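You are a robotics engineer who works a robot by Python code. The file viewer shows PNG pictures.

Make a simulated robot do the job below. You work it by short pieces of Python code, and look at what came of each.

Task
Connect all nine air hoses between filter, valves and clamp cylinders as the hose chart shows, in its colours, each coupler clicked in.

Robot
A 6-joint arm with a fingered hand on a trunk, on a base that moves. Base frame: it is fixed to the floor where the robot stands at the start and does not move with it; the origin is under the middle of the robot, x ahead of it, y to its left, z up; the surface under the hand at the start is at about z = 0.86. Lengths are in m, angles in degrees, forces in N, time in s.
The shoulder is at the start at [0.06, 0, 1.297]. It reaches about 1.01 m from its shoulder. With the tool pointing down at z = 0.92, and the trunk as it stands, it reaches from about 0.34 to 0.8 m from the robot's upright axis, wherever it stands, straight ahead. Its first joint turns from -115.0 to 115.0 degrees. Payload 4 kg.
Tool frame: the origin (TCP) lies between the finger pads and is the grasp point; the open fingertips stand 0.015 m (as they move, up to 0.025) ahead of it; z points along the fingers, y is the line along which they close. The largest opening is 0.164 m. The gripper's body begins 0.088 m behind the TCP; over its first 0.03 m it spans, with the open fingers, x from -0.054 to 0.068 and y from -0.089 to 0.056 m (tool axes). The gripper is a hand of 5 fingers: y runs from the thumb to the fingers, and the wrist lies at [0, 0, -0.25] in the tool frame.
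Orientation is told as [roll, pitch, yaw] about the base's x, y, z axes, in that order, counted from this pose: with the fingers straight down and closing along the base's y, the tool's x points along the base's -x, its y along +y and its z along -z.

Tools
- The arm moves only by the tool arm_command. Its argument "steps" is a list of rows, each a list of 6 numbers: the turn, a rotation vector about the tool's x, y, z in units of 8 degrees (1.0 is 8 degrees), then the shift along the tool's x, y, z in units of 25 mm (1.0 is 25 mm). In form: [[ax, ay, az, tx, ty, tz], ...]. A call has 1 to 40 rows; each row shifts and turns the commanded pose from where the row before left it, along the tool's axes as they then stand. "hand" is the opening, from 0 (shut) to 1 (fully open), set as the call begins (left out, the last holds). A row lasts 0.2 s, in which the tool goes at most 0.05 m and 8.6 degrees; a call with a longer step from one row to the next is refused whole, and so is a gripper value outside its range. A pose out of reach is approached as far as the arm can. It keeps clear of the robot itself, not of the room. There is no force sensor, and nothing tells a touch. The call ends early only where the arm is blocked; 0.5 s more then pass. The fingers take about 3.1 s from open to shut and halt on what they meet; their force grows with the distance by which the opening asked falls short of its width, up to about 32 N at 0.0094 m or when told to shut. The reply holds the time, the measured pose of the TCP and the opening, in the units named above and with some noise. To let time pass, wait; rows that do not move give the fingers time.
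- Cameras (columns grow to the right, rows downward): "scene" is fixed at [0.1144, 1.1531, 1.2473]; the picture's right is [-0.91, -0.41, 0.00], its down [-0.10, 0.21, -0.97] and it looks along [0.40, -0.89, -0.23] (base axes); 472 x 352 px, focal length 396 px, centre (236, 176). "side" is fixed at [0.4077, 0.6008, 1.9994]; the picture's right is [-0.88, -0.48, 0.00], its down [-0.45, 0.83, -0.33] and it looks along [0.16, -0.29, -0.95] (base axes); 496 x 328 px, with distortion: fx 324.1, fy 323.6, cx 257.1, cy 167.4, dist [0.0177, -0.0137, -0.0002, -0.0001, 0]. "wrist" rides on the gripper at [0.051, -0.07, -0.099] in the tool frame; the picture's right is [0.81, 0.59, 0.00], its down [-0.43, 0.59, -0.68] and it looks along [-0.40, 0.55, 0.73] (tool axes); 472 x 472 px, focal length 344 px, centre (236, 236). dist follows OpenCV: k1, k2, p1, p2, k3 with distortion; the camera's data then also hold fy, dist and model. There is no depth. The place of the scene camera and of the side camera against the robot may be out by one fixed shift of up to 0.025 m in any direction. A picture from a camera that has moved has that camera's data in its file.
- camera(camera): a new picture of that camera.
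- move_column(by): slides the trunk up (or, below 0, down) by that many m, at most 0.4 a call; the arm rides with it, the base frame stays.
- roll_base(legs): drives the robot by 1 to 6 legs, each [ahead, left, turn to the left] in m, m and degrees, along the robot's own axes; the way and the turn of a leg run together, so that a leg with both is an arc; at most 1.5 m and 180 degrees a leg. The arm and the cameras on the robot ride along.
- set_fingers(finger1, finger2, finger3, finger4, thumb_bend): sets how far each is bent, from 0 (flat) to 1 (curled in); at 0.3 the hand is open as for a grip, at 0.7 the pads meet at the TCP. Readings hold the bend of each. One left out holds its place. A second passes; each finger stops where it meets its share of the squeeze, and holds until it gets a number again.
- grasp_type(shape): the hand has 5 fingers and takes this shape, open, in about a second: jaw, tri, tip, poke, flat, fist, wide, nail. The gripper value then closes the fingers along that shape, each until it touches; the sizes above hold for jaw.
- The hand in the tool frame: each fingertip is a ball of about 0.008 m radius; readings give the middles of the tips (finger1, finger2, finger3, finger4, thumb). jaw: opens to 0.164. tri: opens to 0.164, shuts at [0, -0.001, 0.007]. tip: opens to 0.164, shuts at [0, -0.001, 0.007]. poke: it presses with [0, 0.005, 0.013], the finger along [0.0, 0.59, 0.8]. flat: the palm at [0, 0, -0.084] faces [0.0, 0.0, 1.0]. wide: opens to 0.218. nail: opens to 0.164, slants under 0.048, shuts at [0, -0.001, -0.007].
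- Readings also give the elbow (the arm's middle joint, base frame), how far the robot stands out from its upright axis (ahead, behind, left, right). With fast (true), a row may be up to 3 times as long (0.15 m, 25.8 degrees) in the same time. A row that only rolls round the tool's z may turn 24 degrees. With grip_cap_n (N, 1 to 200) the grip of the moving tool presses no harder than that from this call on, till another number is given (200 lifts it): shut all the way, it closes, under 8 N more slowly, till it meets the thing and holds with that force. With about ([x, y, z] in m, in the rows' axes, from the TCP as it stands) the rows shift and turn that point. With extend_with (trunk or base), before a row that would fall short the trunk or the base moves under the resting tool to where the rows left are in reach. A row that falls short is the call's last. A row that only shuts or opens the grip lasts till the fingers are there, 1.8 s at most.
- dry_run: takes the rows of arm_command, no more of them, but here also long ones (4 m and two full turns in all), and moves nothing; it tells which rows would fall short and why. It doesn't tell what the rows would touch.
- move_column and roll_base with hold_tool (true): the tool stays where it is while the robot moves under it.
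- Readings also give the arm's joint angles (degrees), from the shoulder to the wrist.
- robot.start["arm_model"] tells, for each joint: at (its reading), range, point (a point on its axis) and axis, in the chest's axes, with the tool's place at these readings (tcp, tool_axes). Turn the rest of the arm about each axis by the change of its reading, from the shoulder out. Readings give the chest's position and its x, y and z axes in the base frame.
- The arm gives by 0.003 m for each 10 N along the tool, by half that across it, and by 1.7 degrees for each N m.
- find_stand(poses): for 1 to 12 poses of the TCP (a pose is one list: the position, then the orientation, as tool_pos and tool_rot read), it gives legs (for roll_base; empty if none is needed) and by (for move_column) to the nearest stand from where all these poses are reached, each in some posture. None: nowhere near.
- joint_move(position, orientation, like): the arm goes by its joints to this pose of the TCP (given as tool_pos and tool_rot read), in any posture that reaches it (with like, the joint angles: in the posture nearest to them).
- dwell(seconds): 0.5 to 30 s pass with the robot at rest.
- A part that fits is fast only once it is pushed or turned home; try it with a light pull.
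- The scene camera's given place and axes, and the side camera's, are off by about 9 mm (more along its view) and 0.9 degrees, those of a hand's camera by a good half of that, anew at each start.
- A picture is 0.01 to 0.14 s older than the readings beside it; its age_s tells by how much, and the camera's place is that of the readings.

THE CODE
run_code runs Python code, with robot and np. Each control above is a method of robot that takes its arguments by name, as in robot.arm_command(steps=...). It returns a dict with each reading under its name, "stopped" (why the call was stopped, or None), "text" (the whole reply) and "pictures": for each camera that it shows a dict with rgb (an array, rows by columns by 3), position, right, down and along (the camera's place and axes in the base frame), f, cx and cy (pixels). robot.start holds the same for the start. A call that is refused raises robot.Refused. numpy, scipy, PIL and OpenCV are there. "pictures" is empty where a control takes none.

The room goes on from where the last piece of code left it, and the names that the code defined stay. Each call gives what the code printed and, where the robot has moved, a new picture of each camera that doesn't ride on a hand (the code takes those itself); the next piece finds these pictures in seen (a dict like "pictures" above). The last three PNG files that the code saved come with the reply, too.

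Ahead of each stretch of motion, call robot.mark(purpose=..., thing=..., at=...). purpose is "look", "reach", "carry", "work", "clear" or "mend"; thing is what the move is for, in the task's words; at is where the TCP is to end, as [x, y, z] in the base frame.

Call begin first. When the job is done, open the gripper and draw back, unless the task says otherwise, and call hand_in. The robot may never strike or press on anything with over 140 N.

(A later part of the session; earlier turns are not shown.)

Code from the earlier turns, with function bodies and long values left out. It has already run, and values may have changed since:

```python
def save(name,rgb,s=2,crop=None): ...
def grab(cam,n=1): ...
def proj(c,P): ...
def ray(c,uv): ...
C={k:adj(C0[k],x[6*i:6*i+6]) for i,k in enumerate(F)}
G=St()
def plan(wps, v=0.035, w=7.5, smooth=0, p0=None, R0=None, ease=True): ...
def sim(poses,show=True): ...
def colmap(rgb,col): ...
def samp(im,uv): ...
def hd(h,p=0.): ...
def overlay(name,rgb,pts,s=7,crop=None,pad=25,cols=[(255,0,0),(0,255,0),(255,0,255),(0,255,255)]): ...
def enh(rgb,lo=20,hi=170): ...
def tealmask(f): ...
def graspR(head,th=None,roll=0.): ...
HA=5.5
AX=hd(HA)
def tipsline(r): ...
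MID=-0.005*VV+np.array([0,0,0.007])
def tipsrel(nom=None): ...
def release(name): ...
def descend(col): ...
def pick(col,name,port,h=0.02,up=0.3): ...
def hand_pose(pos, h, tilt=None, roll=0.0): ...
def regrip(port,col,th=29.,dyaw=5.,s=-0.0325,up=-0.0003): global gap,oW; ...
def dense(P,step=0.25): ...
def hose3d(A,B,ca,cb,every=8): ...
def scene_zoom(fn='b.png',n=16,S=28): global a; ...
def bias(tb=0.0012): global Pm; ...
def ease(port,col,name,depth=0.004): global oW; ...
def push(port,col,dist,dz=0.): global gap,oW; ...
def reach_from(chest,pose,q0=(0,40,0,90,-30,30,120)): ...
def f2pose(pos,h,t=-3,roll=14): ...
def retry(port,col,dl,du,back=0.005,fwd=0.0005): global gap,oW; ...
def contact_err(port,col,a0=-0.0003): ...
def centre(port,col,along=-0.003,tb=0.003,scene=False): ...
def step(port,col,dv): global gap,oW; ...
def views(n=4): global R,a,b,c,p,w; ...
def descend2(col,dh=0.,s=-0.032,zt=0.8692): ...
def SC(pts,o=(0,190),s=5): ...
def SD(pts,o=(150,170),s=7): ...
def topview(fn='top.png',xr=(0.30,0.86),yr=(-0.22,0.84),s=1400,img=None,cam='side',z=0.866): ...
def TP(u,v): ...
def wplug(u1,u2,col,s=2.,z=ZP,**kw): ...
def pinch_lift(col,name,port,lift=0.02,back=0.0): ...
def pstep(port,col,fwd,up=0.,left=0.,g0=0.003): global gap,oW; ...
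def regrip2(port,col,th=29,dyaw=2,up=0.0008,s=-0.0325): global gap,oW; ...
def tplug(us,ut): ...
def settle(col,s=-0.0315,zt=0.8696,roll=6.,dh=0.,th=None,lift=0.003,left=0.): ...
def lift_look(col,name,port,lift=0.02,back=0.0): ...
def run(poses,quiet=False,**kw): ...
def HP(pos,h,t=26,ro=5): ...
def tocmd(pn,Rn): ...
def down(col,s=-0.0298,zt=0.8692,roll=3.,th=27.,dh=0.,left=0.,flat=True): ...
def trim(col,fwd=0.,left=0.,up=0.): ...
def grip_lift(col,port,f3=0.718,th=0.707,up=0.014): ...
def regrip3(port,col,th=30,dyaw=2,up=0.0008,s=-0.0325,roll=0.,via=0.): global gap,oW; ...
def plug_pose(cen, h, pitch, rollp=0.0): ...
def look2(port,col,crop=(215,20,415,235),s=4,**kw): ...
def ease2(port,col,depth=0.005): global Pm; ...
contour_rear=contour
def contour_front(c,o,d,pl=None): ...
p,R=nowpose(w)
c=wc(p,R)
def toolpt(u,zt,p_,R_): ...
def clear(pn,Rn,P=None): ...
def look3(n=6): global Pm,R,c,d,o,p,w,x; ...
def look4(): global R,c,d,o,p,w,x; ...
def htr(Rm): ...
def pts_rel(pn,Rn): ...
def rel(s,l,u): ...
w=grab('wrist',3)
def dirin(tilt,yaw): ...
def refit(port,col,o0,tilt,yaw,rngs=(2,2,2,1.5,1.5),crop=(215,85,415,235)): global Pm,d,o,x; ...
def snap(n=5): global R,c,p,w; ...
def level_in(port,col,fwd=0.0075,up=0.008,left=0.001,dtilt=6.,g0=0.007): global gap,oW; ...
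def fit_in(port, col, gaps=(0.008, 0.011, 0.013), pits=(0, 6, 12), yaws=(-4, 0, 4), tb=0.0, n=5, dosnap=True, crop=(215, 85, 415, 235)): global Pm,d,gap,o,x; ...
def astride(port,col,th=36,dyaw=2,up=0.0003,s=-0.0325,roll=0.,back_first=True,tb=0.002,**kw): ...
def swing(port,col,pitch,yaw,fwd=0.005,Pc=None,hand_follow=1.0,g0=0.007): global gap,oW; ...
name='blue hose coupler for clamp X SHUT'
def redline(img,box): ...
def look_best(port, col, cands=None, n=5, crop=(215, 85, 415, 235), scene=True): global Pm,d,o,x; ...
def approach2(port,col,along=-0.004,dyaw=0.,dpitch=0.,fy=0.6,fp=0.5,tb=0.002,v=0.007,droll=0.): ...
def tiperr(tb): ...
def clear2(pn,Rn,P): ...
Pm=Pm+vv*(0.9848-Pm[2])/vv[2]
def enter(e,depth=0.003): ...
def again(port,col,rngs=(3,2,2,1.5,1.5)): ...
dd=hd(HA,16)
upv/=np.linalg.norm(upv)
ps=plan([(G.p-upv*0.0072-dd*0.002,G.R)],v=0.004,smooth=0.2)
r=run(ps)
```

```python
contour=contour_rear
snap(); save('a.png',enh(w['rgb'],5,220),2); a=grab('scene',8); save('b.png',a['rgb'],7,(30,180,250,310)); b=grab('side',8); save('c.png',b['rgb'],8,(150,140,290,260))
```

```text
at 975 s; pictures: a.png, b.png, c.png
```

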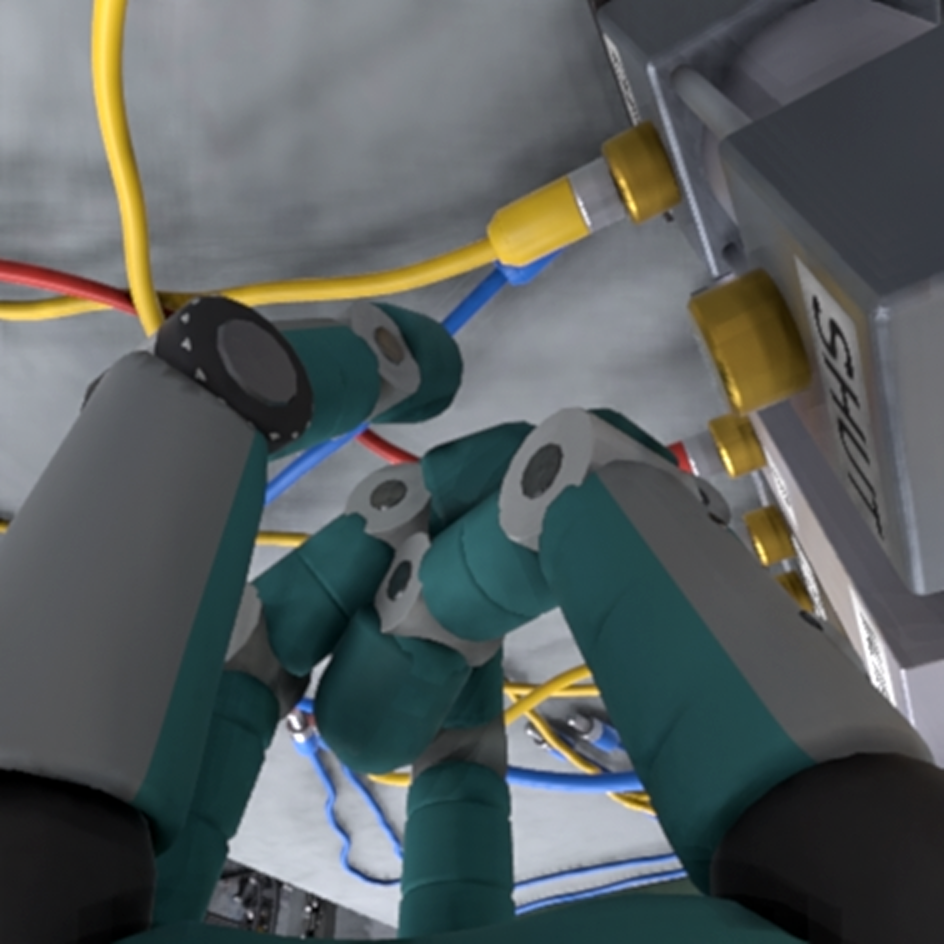

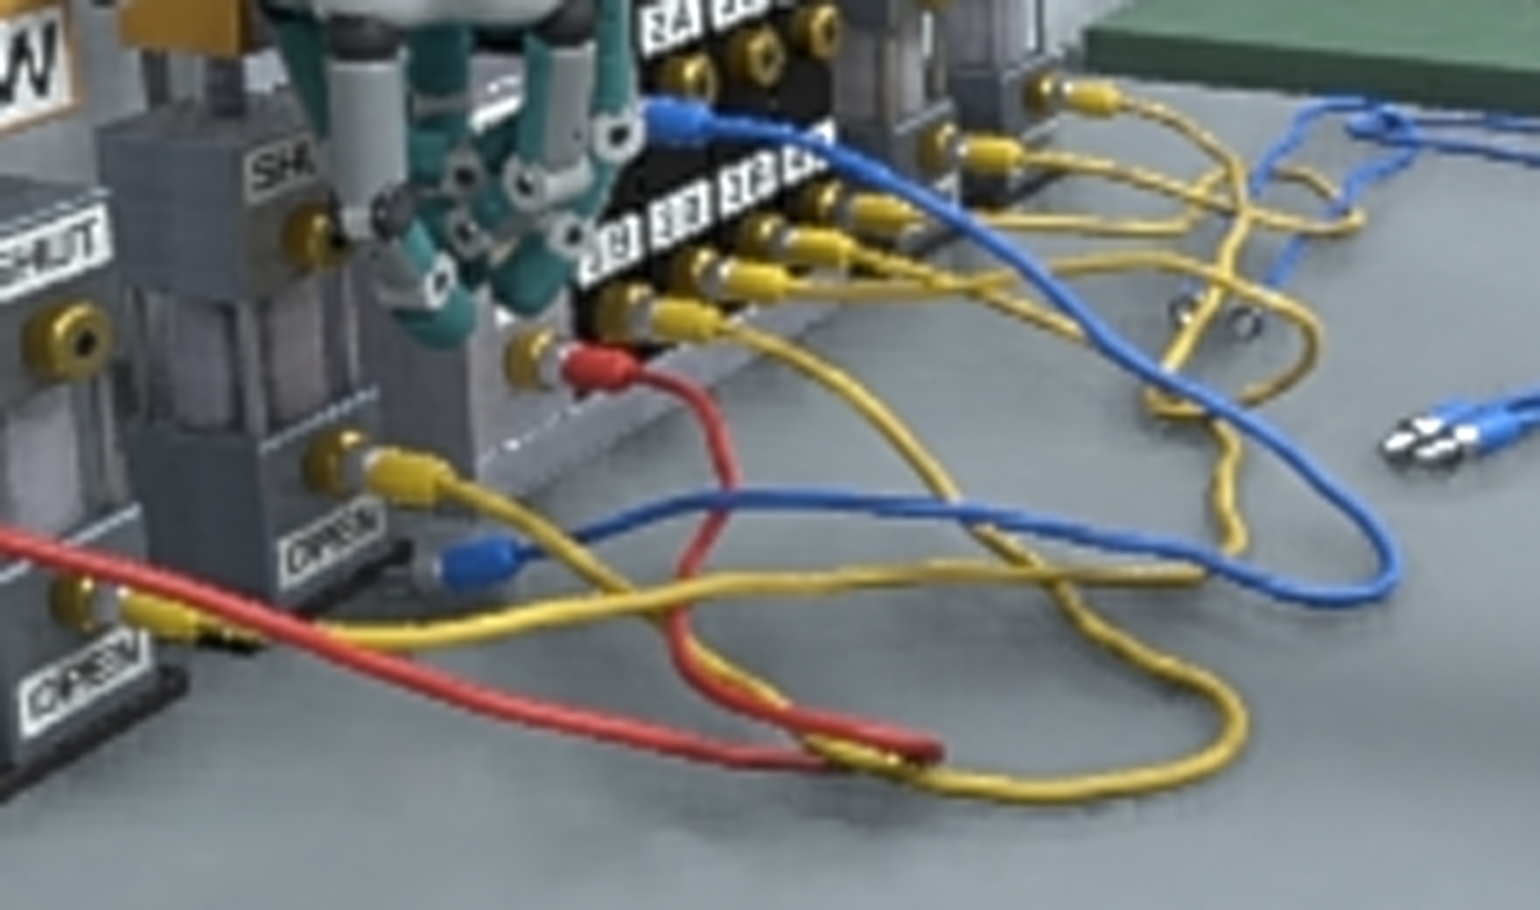

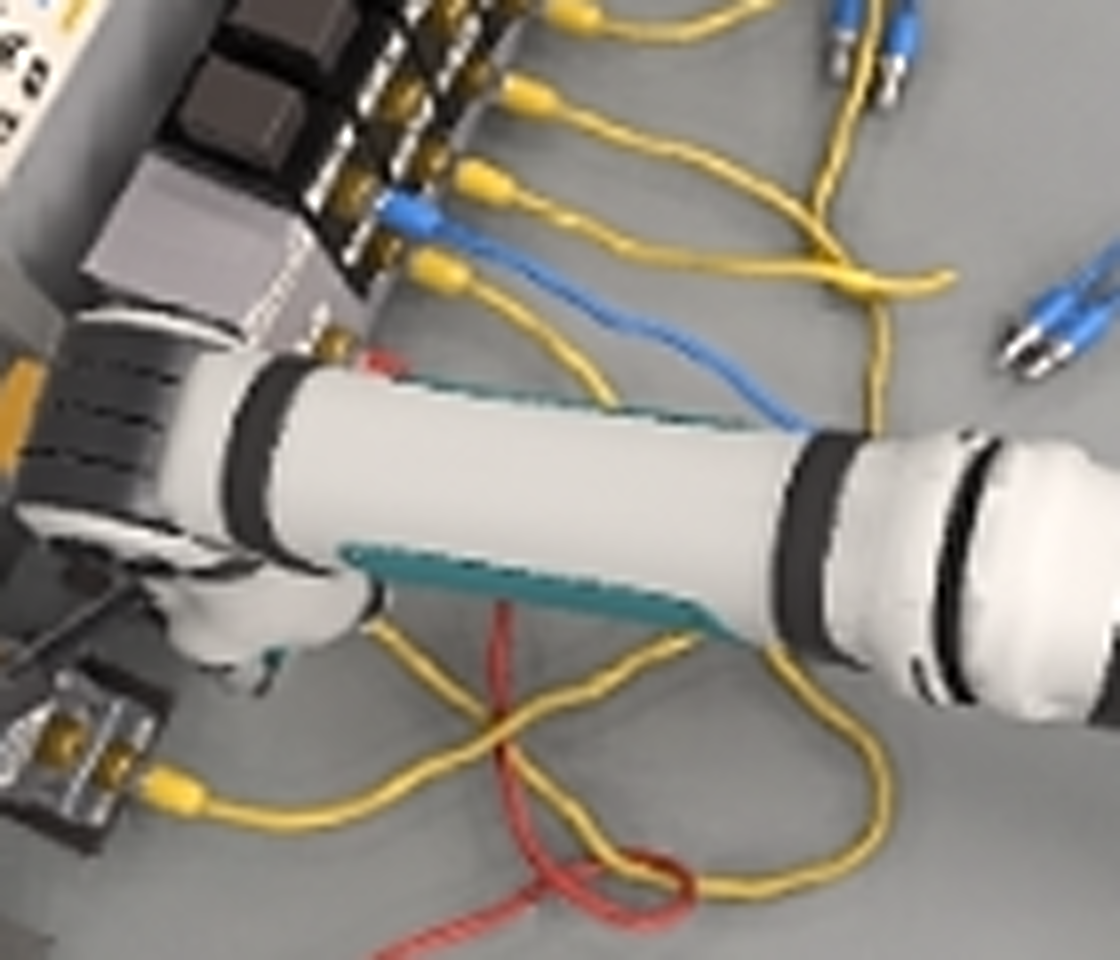

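```python
robot.mark(purpose='mend',thing=name,at=[0.645,0.465,0.91])
ps=plan([hand_pose([0.695,0.515,0.985],0,10,0),hand_pose([0.655,0.47,0.975],15,24,0)],v=0.02,w=5,smooth=1); Q,e=sim(ps); r=run(ps); tipsline(r)
snap(); save('a.png',enh(w['rgb'],5,220),2.5); a=grab('scene',8); save('b.png',a['rgb'],7,(30,180,250,310)); b=grab('side',8); save('c.png',b['rgb'],8,(150,140,290,260))
for t in [(-33,45,-39),(-21,29,-11),(26,36,-12),(36,50,-40),(0,-47,-30),(0,-30,-8)]:
    print(t,(graspR(0,28,0)@(np.array(t)*1e-3-MID)*1e3).round(0))
```

```text
rows 7 min [-17.  28.   0.  55.  -3.  28.  68.] max [-12.  53.   0. 100.   2.  68.  93.] end [-12.  28.   0. 100.   2.  28.  68.] err 0.0 maxstep 11.3
t 976.6 stopped None pos [0.6577, 0.4674, 0.9811] err mm [ 2.7 -2.5 -1.6] deg [-0.1  0.1 -0.1] q [-12.1, 28.5, 0.0, 99.4, 2.2, 28.2, 67.7]
t 976.6 bend [1.0, 0.61, 0.67, 0.84, 0.69] f2 [15.8 22.2  5.7] f3 [-8.3 11.4  6.4] th [  0.5 -13.5   4.1] f3-th 26.5
(-33, 45, -39) [-34. -53.  34.]
(-21, 29, -11) [-15. -34.  12.]
(26, 36, -12) [ 25. -26.  35.]
(36, 50, -40) [ 25. -37.  66.]
(0, -47, -30) [-27.  45.  27.]
(0, -30, -8) [-12.  28.  10.]
at 977 s; pictures: scene, side, a.png, b.png, c.png
```

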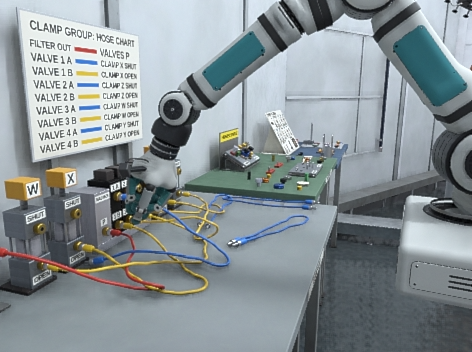

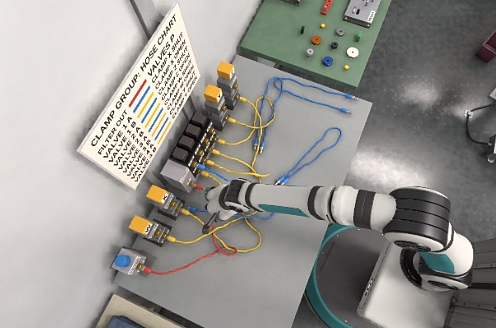

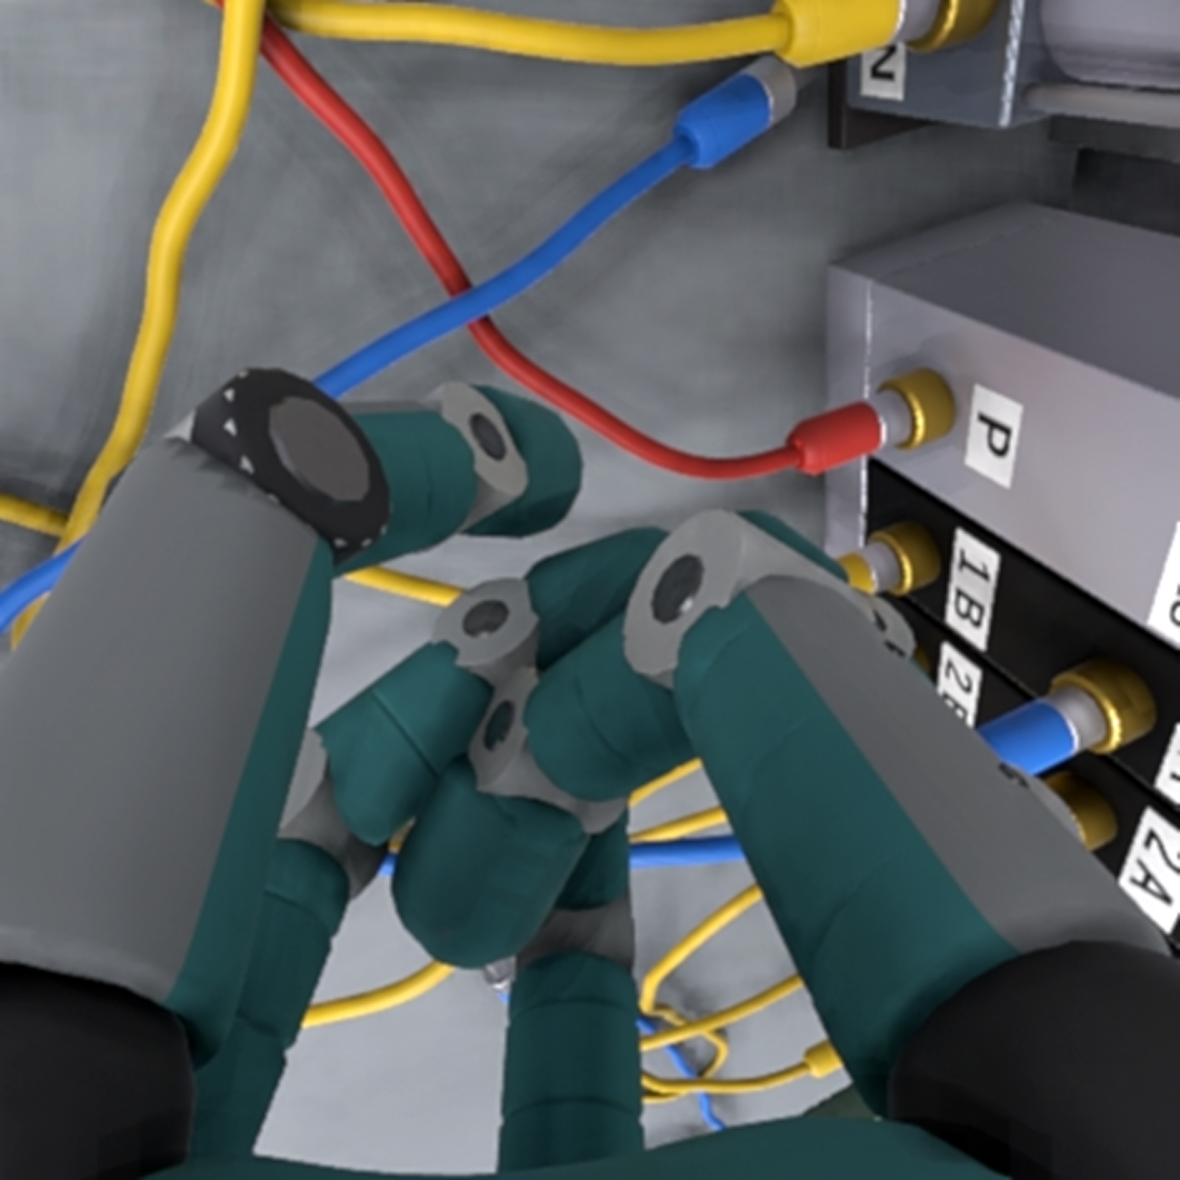

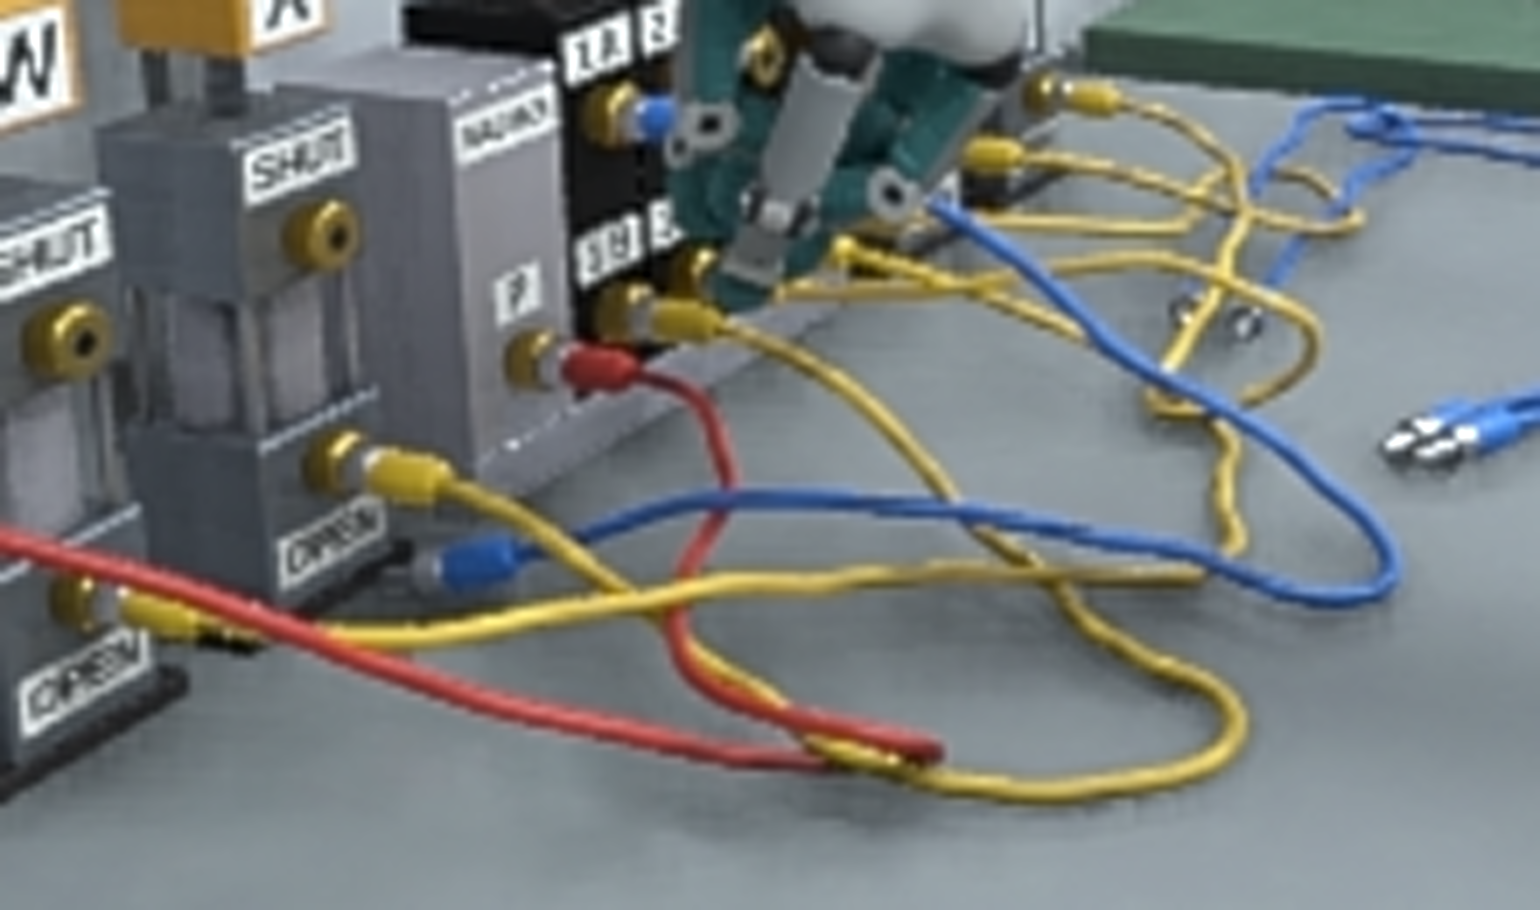

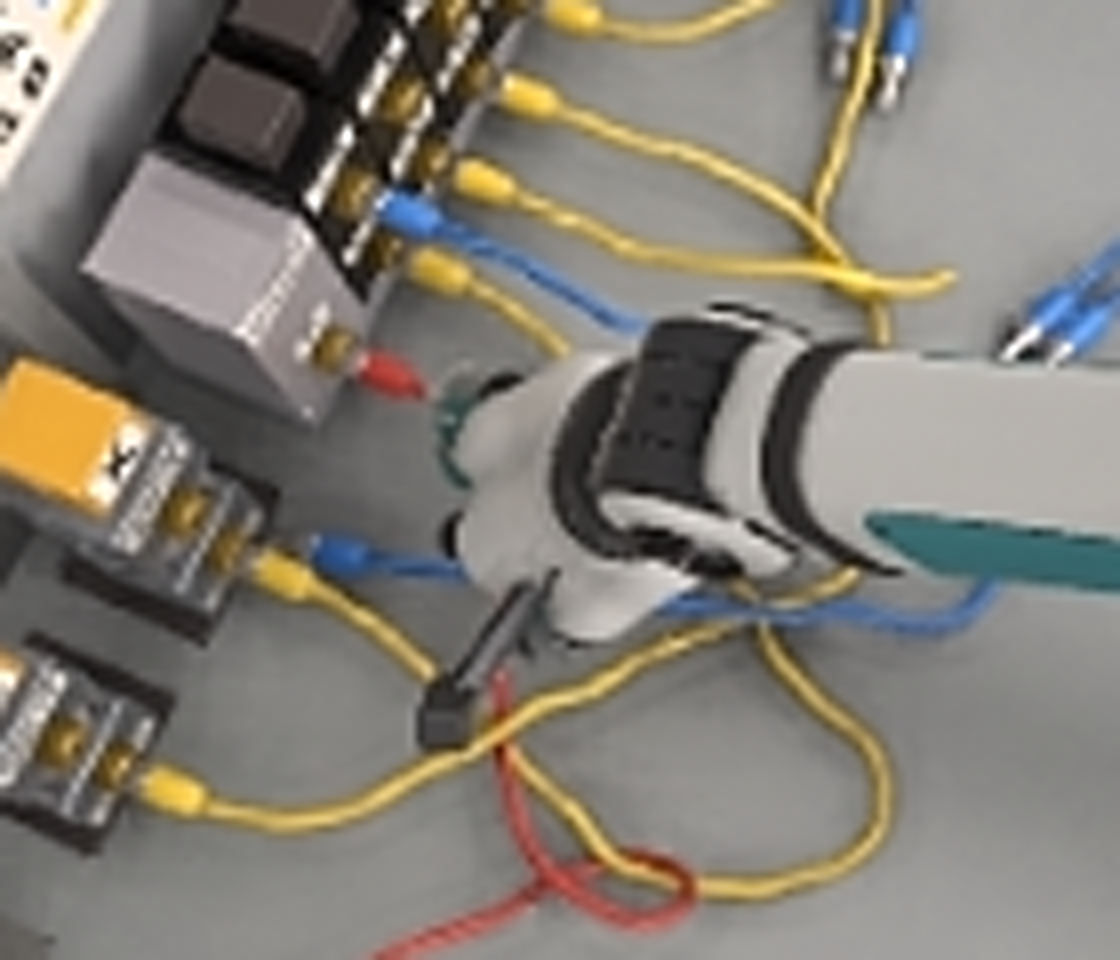

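```python
W_=lambda L:np.array(L,float)/2.5; S_=lambda L:np.array(L,float)/7+[30,180]; D_=lambda L:np.array(L,float)/8+[150,140]
cs=C['scene']; cd=C['side']
leg2=hose3d(W_([(685,150),(620,195),(550,258),(490,296),(420,330),(320,385),(200,470),(75,555),(0,605)]),S_([(515,555),(600,525),(690,500),(760,495),(860,502),(960,515),(1080,535),(1200,558),(1260,580)]),c,cs,every=6)
r1=hose3d(W_([(795,458),(730,468),(660,455),(580,410),(500,350),(450,270),(400,200),(370,150),(310,85),(265,35)]),S_([(635,372),(690,390),(720,440),(728,490),(705,540),(682,590),(678,630),(690,680)]),c,cs,every=6)
xo=hose3d(W_([(780,35),(660,48),(540,38),(400,22),(275,10)]),S_([(450,482),(520,520),(580,565),(640,605),(690,650),(740,690)]),c,cs,every=6)
yb=hose3d(W_([(245,0),(235,80),(220,150),(175,225),(160,300),(135,420),(90,500),(60,550),(20,630)]),S_([(600,610),(700,588),(780,582),(860,578),(940,570),(1040,572),(1130,575),(1200,575)]),c,cs,every=6)
leg1=hose3d(D_([(440,228),(520,265),(600,312),(690,345),(750,395),(800,428)]),S_([(710,125),(800,140),(880,180),(960,225),(1040,280),(1100,340),(1170,385),(1260,430)]),cd,cs,every=3)
for nm,h_ in (('leg2',leg2),('r1',r1),('xo',xo),('yb',yb),('leg1',leg1)): print(nm,h_[::max(1,len(h_)//9)].round(4).tolist())
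```

```text
leg2 [[0.7318, 0.5013, 0.8764, 0.0003], [0.7071, 0.4948, 0.8874, 0.0001], [0.6868, 0.4866, 0.8947, 0.0], [0.6661, 0.4819, 0.9007, 0.0001], [0.6471, 0.4776, 0.9034, 0.0001], [0.6292, 0.4715, 0.903, 0.0002], [0.6119, 0.463, 0.9008, 0.0002], [0.594, 0.4542, 0.898, 0.0001], [0.5754, 0.4449, 0.8942, 0.0001], [0.5562, 0.4355, 0.8903, 0.0001]]
r1 [[0.7454, 0.4282, 0.911, 0.0026], [0.7221, 0.4335, 0.912, 0.0001], [0.7022, 0.4437, 0.9098, 0.0], [0.685, 0.4585, 0.9109, 0.0001], [0.6696, 0.4756, 0.9183, 0.0], [0.6685, 0.4817, 0.8913, 0.0001], [0.6616, 0.4963, 0.889, 0.0001], [0.6556, 0.5097, 0.8869, 0.0], [0.6482, 0.5213, 0.8857, 0.0], [0.641, 0.5316, 0.8832, 0.0003]]
xo [[0.7344, 0.5251, 0.9103, 0.0025], [0.7242, 0.5257, 0.9083, 0.0002], [0.7132, 0.5255, 0.9052, 0.0002], [0.7022, 0.5271, 0.9034, 0.0001], [0.6918, 0.5286, 0.9003, 0.0], [0.6816, 0.5305, 0.8976, 0.0001], [0.6714, 0.5323, 0.8952, 0.0], [0.6615, 0.534, 0.893, 0.0002], [0.6519, 0.5356, 0.891, 0.0], [0.6426, 0.5372, 0.8874, 0.0001]]
yb [[0.6369, 0.5392, 0.8984, 0.0002], [0.6321, 0.5286, 0.8972, 0.0001], [0.6261, 0.5173, 0.8946, 0.0002], [0.6163, 0.5075, 0.8936, 0.0002], [0.6083, 0.4947, 0.8906, 0.0001], [0.6004, 0.4803, 0.8876, 0.0001], [0.5912, 0.465, 0.8846, 0.0001], [0.578, 0.4505, 0.8808, 0.0], [0.5636, 0.4349, 0.8767, 0.0001], [0.5482, 0.4168, 0.8717, 0.0002]]
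leg1 [[0.7487, 0.3756, 0.9844, 0.0001], [0.7309, 0.3744, 0.9837, 0.0001], [0.7133, 0.3731, 0.9831, 0.0001], [0.6968, 0.3725, 0.9778, 0.0001], [0.6802, 0.3721, 0.9725, 0.0001], [0.6643, 0.369, 0.9649, 0.0001], [0.6486, 0.3645, 0.956, 0.0], [0.6327, 0.3625, 0.947, 0.0001], [0.6164, 0.3647, 0.9397, 0.0003], [0.6004, 0.3647, 0.9277, 0.0002]]
at 977 s; pictures: none, as the robot has not moved
```

```python
r=robot.set_fingers(finger3=0.655,thumb_bend=0.655); G.last=r; tipsline(r)
pg,Rg=tocmd(*hand_pose([0.640,0.4752,0.9035],16,27,0))
r=run(plan([(pg+[0.002,0,0.025],Rg,0.02),(pg,Rg,0.008)],smooth=1)); tipsline(r)
snap(); a=grab('scene',8); save('b.png',a['rgb'],12,(90,215,200,285))
def hose_pts(col,p0,dirv,ss,guess_r=0.0035,half=22):
    # centre and width of a hose in the hand camera near given points; depth from the width
    cm=np.clip(colmap(w['rgb'],col),0,None)*(~tealmask(w['rgb'].astype(np.float32)) if col!='y' else 1); out=[]
    for s in ss:
        q=p0+dirv*s; u=proj(c,q)[0]; t_=proj(c,q+dirv*0.002)[0]-u; t_/=np.linalg.norm(t_); n_=np.array([-t_[1],t_[0]]); k=np.arange(-half,half+.01,0.25)
        pr=np.mean([samp(cm,u+k[:,None]*n_+j*t_) for j in (-1,0,1)],0); m=pr>0.45*pr.max()
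        if pr.max()<20: out.append(None); continue
        lo,hi=k[m].min(),k[m].max(); uc=u+n_*(lo+hi)/2; e_=[ray(c,u+n_*v_) for v_ in (lo,hi)]; e_=[v_/np.linalg.norm(v_) for v_ in e_]
        ang=np.arccos(e_[0]@e_[1]); vv=e_[0]+e_[1]; vv/=np.linalg.norm(vv); out.append((c['t']+vv*guess_r/np.sin(ang/2),uc,hi-lo))
    return out
M=p+R@MID
for o_ in hose_pts('b',M,hd(16),(0.012,0.02,0.03,0.04)):
    if o_ is not None: print(o_[0].round(4),o_[1].round(1),o_[2])
overlay('a.png',enh(w['rgb'],5,220),[proj(c,leg2[:,:3]),proj(c,M[None])],s=3,crop=(90,60,400,330)); print(M)
```

```text
t 977.4 bend [1.0, 0.61, 0.65, 0.84, 0.65] f2 [15.8 22.2  5.7] f3 [-11.   13.2   7.1] th [ -0.3 -16.9   6.7] f3-th 31.9
t 979.1 stopped None pos [0.6394, 0.4762, 0.9117] err mm [ 2.7 -0.4 -1.4] deg [ 0.  -0.2  0.2] q [-13.1, 32.3, 0.0, 106.6, 5.6, 13.8, 63.8]
t 979.1 bend [1.0, 0.61, 0.65, 0.84, 0.65] f2 [15.8 22.2  5.7] f3 [-11.   13.2   7.1] th [ -1.1 -17.8   6.5] f3-th 32.5
[0.6637 0.4655 0.8791] [247.5 195.9] 14.25
[0.6738 0.4676 0.8778] [263.9 186.1] 14.0
[0.6878 0.4694 0.874 ] [283.9 173.7] 13.5
[0.6967 0.4763 0.8768] [301.9 159.1] 13.75
a.png crop (90, 60, 400, 330) s 3
[0.64004638 0.47697278 0.90380388]
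at 980 s; pictures: scene, side, b.png, a.png
```

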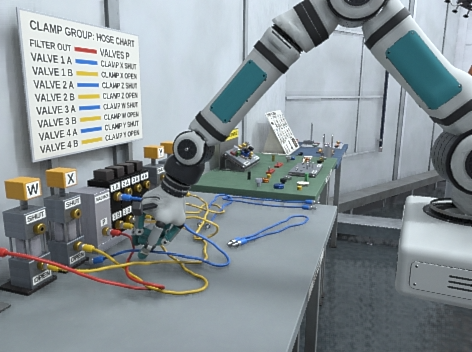

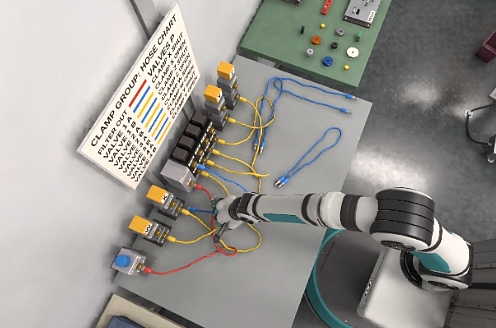

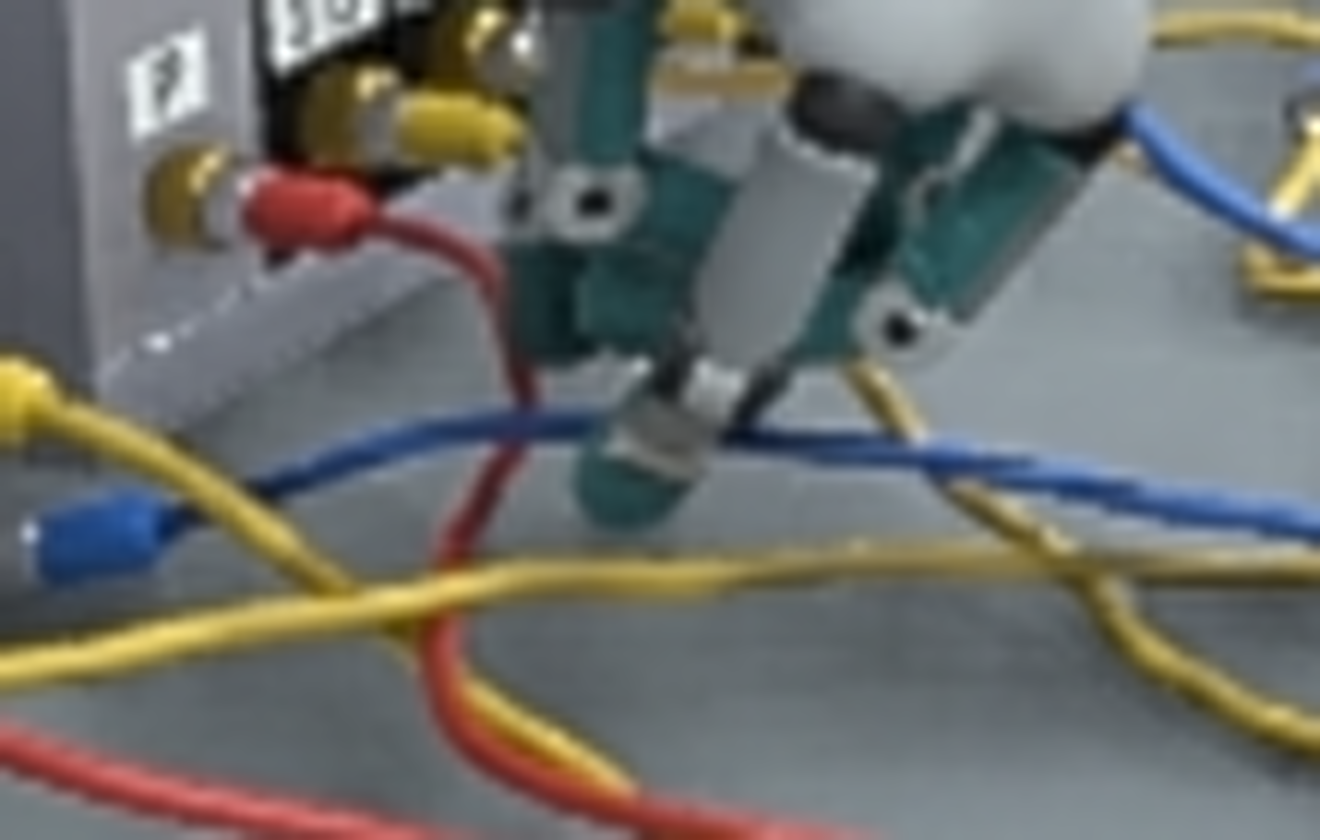

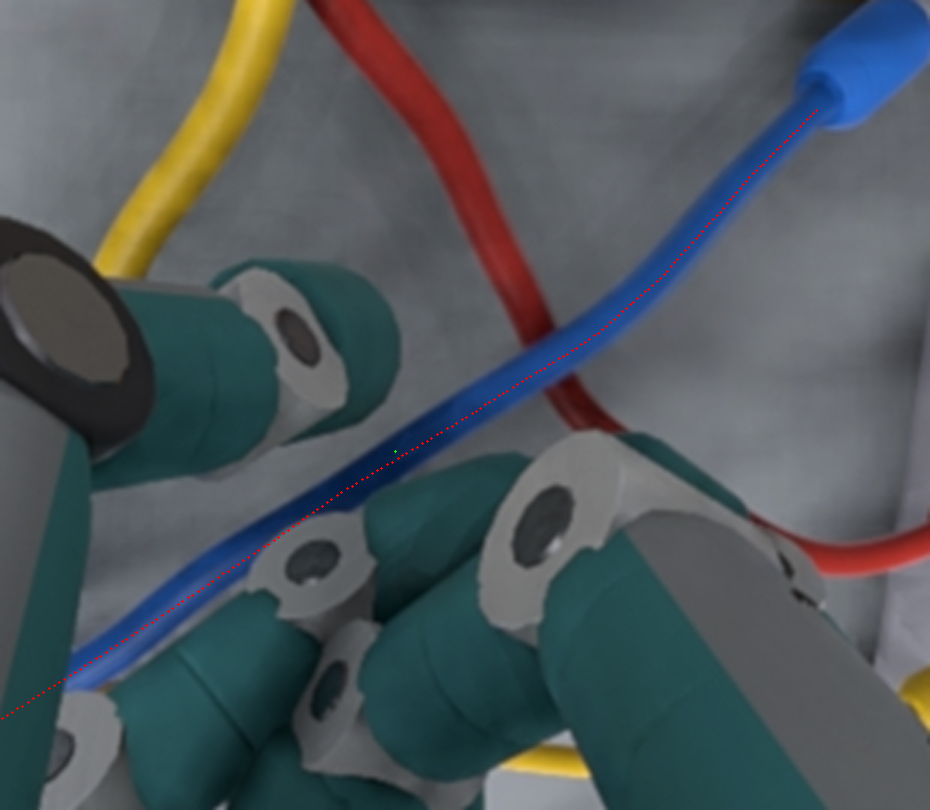

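```python
import inspect
names=[k for k,v in globals().items() if callable(v) and getattr(v,'__module__',None) in (None,'__main__', globals().get('__name__')) and hasattr(v,'__code__')]
views(); tipsline(G.last); print(G.last['joint angles'], p+R@MID)
```

```text
t 979.1 bend [1.0, 0.61, 0.65, 0.84, 0.65] f2 [15.8 22.2  5.7] f3 [-11.   13.2   7.1] th [ -1.1 -17.8   6.5] f3-th 32.5
[-13.1, 32.3, 0.0, 106.6, 5.6, 13.8, 63.8] [0.64008325 0.47697496 0.90385525]
at 980 s; pictures: a.png, b.png, c.png
```

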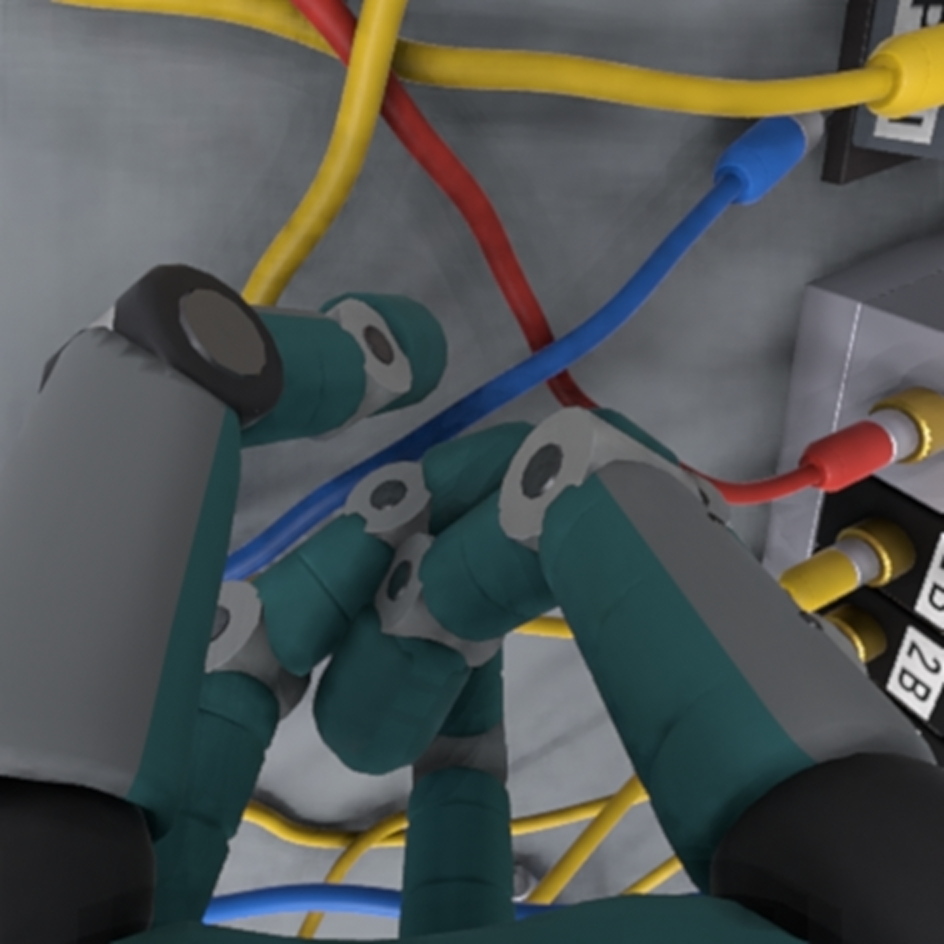

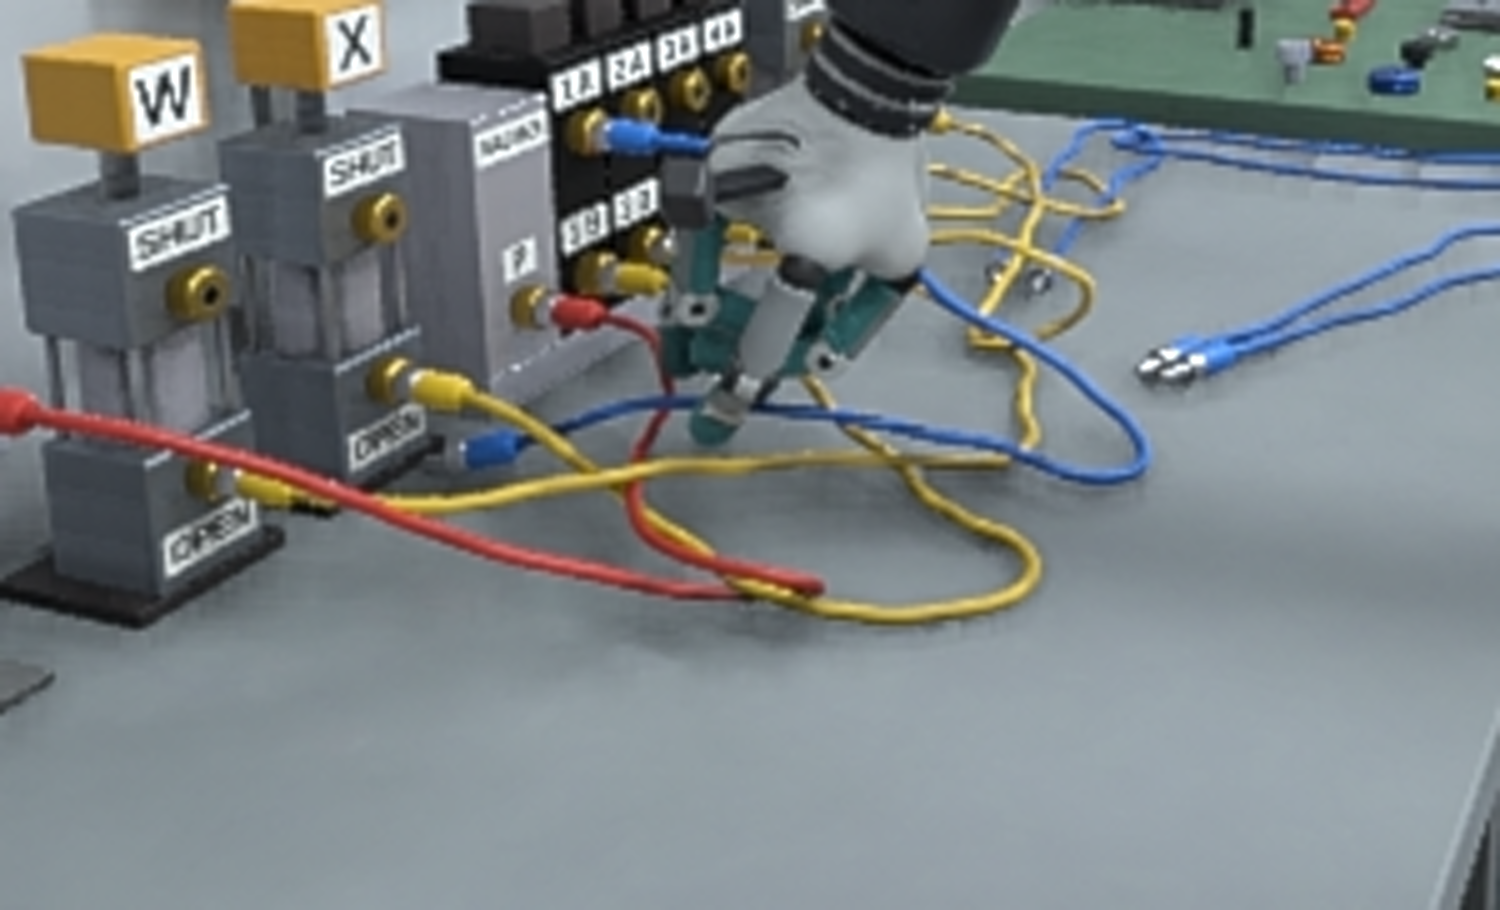

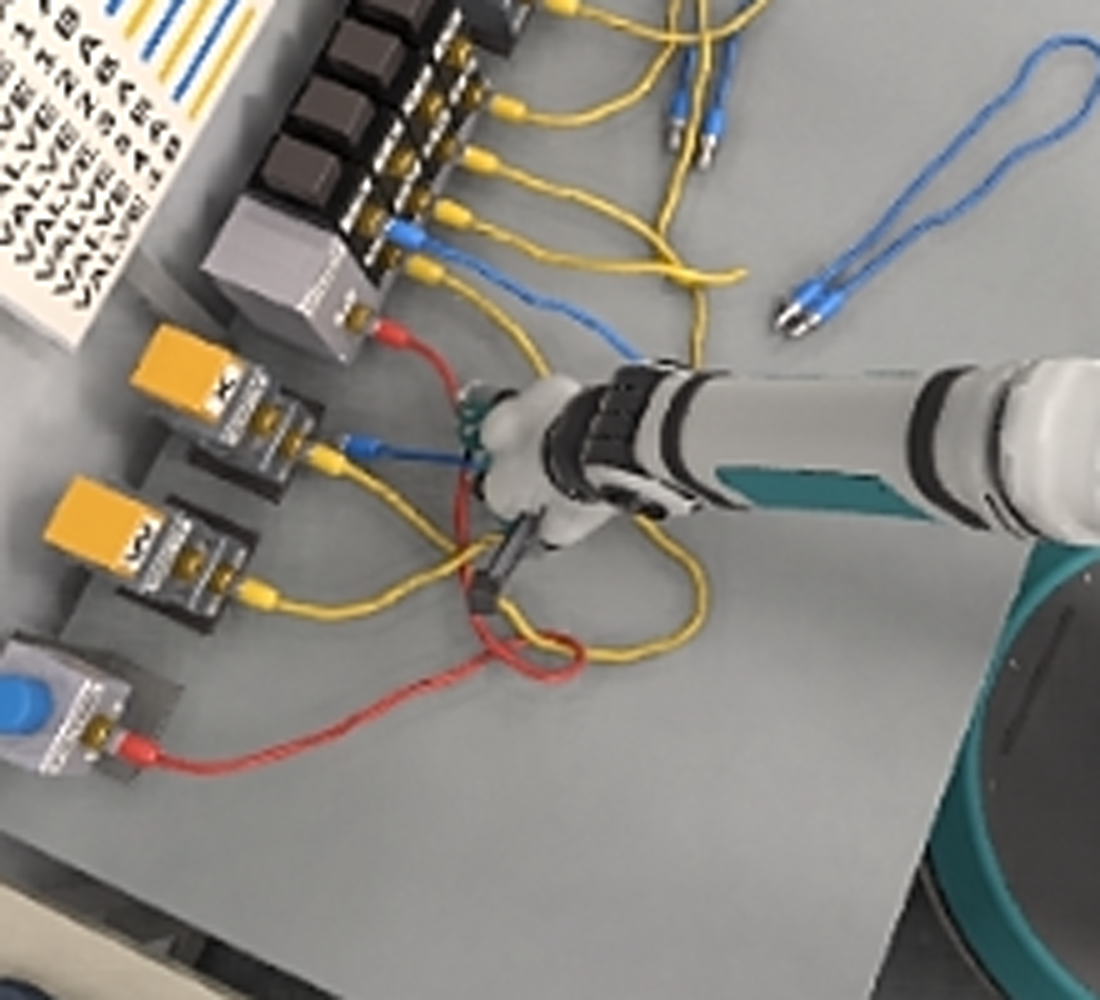

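```python
print(name)
robot.mark(purpose='mend',thing=name,at=[0.46,0.59,0.885])
r=robot.set_fingers(finger3=0.718,thumb_bend=0.707); G.last=r; tipsline(r)
views()
```

```text
blue hose coupler for clamp X SHUT
t 981.2 bend [1.0, 0.61, 0.69, 0.84, 0.7] f2 [15.8 22.2  5.7] f3 [-5.4  6.8  7.3] th [  0.8 -10.7   8.2] f3-th 18.6
at 981 s; pictures: scene, side, a.png, b.png, c.png
```

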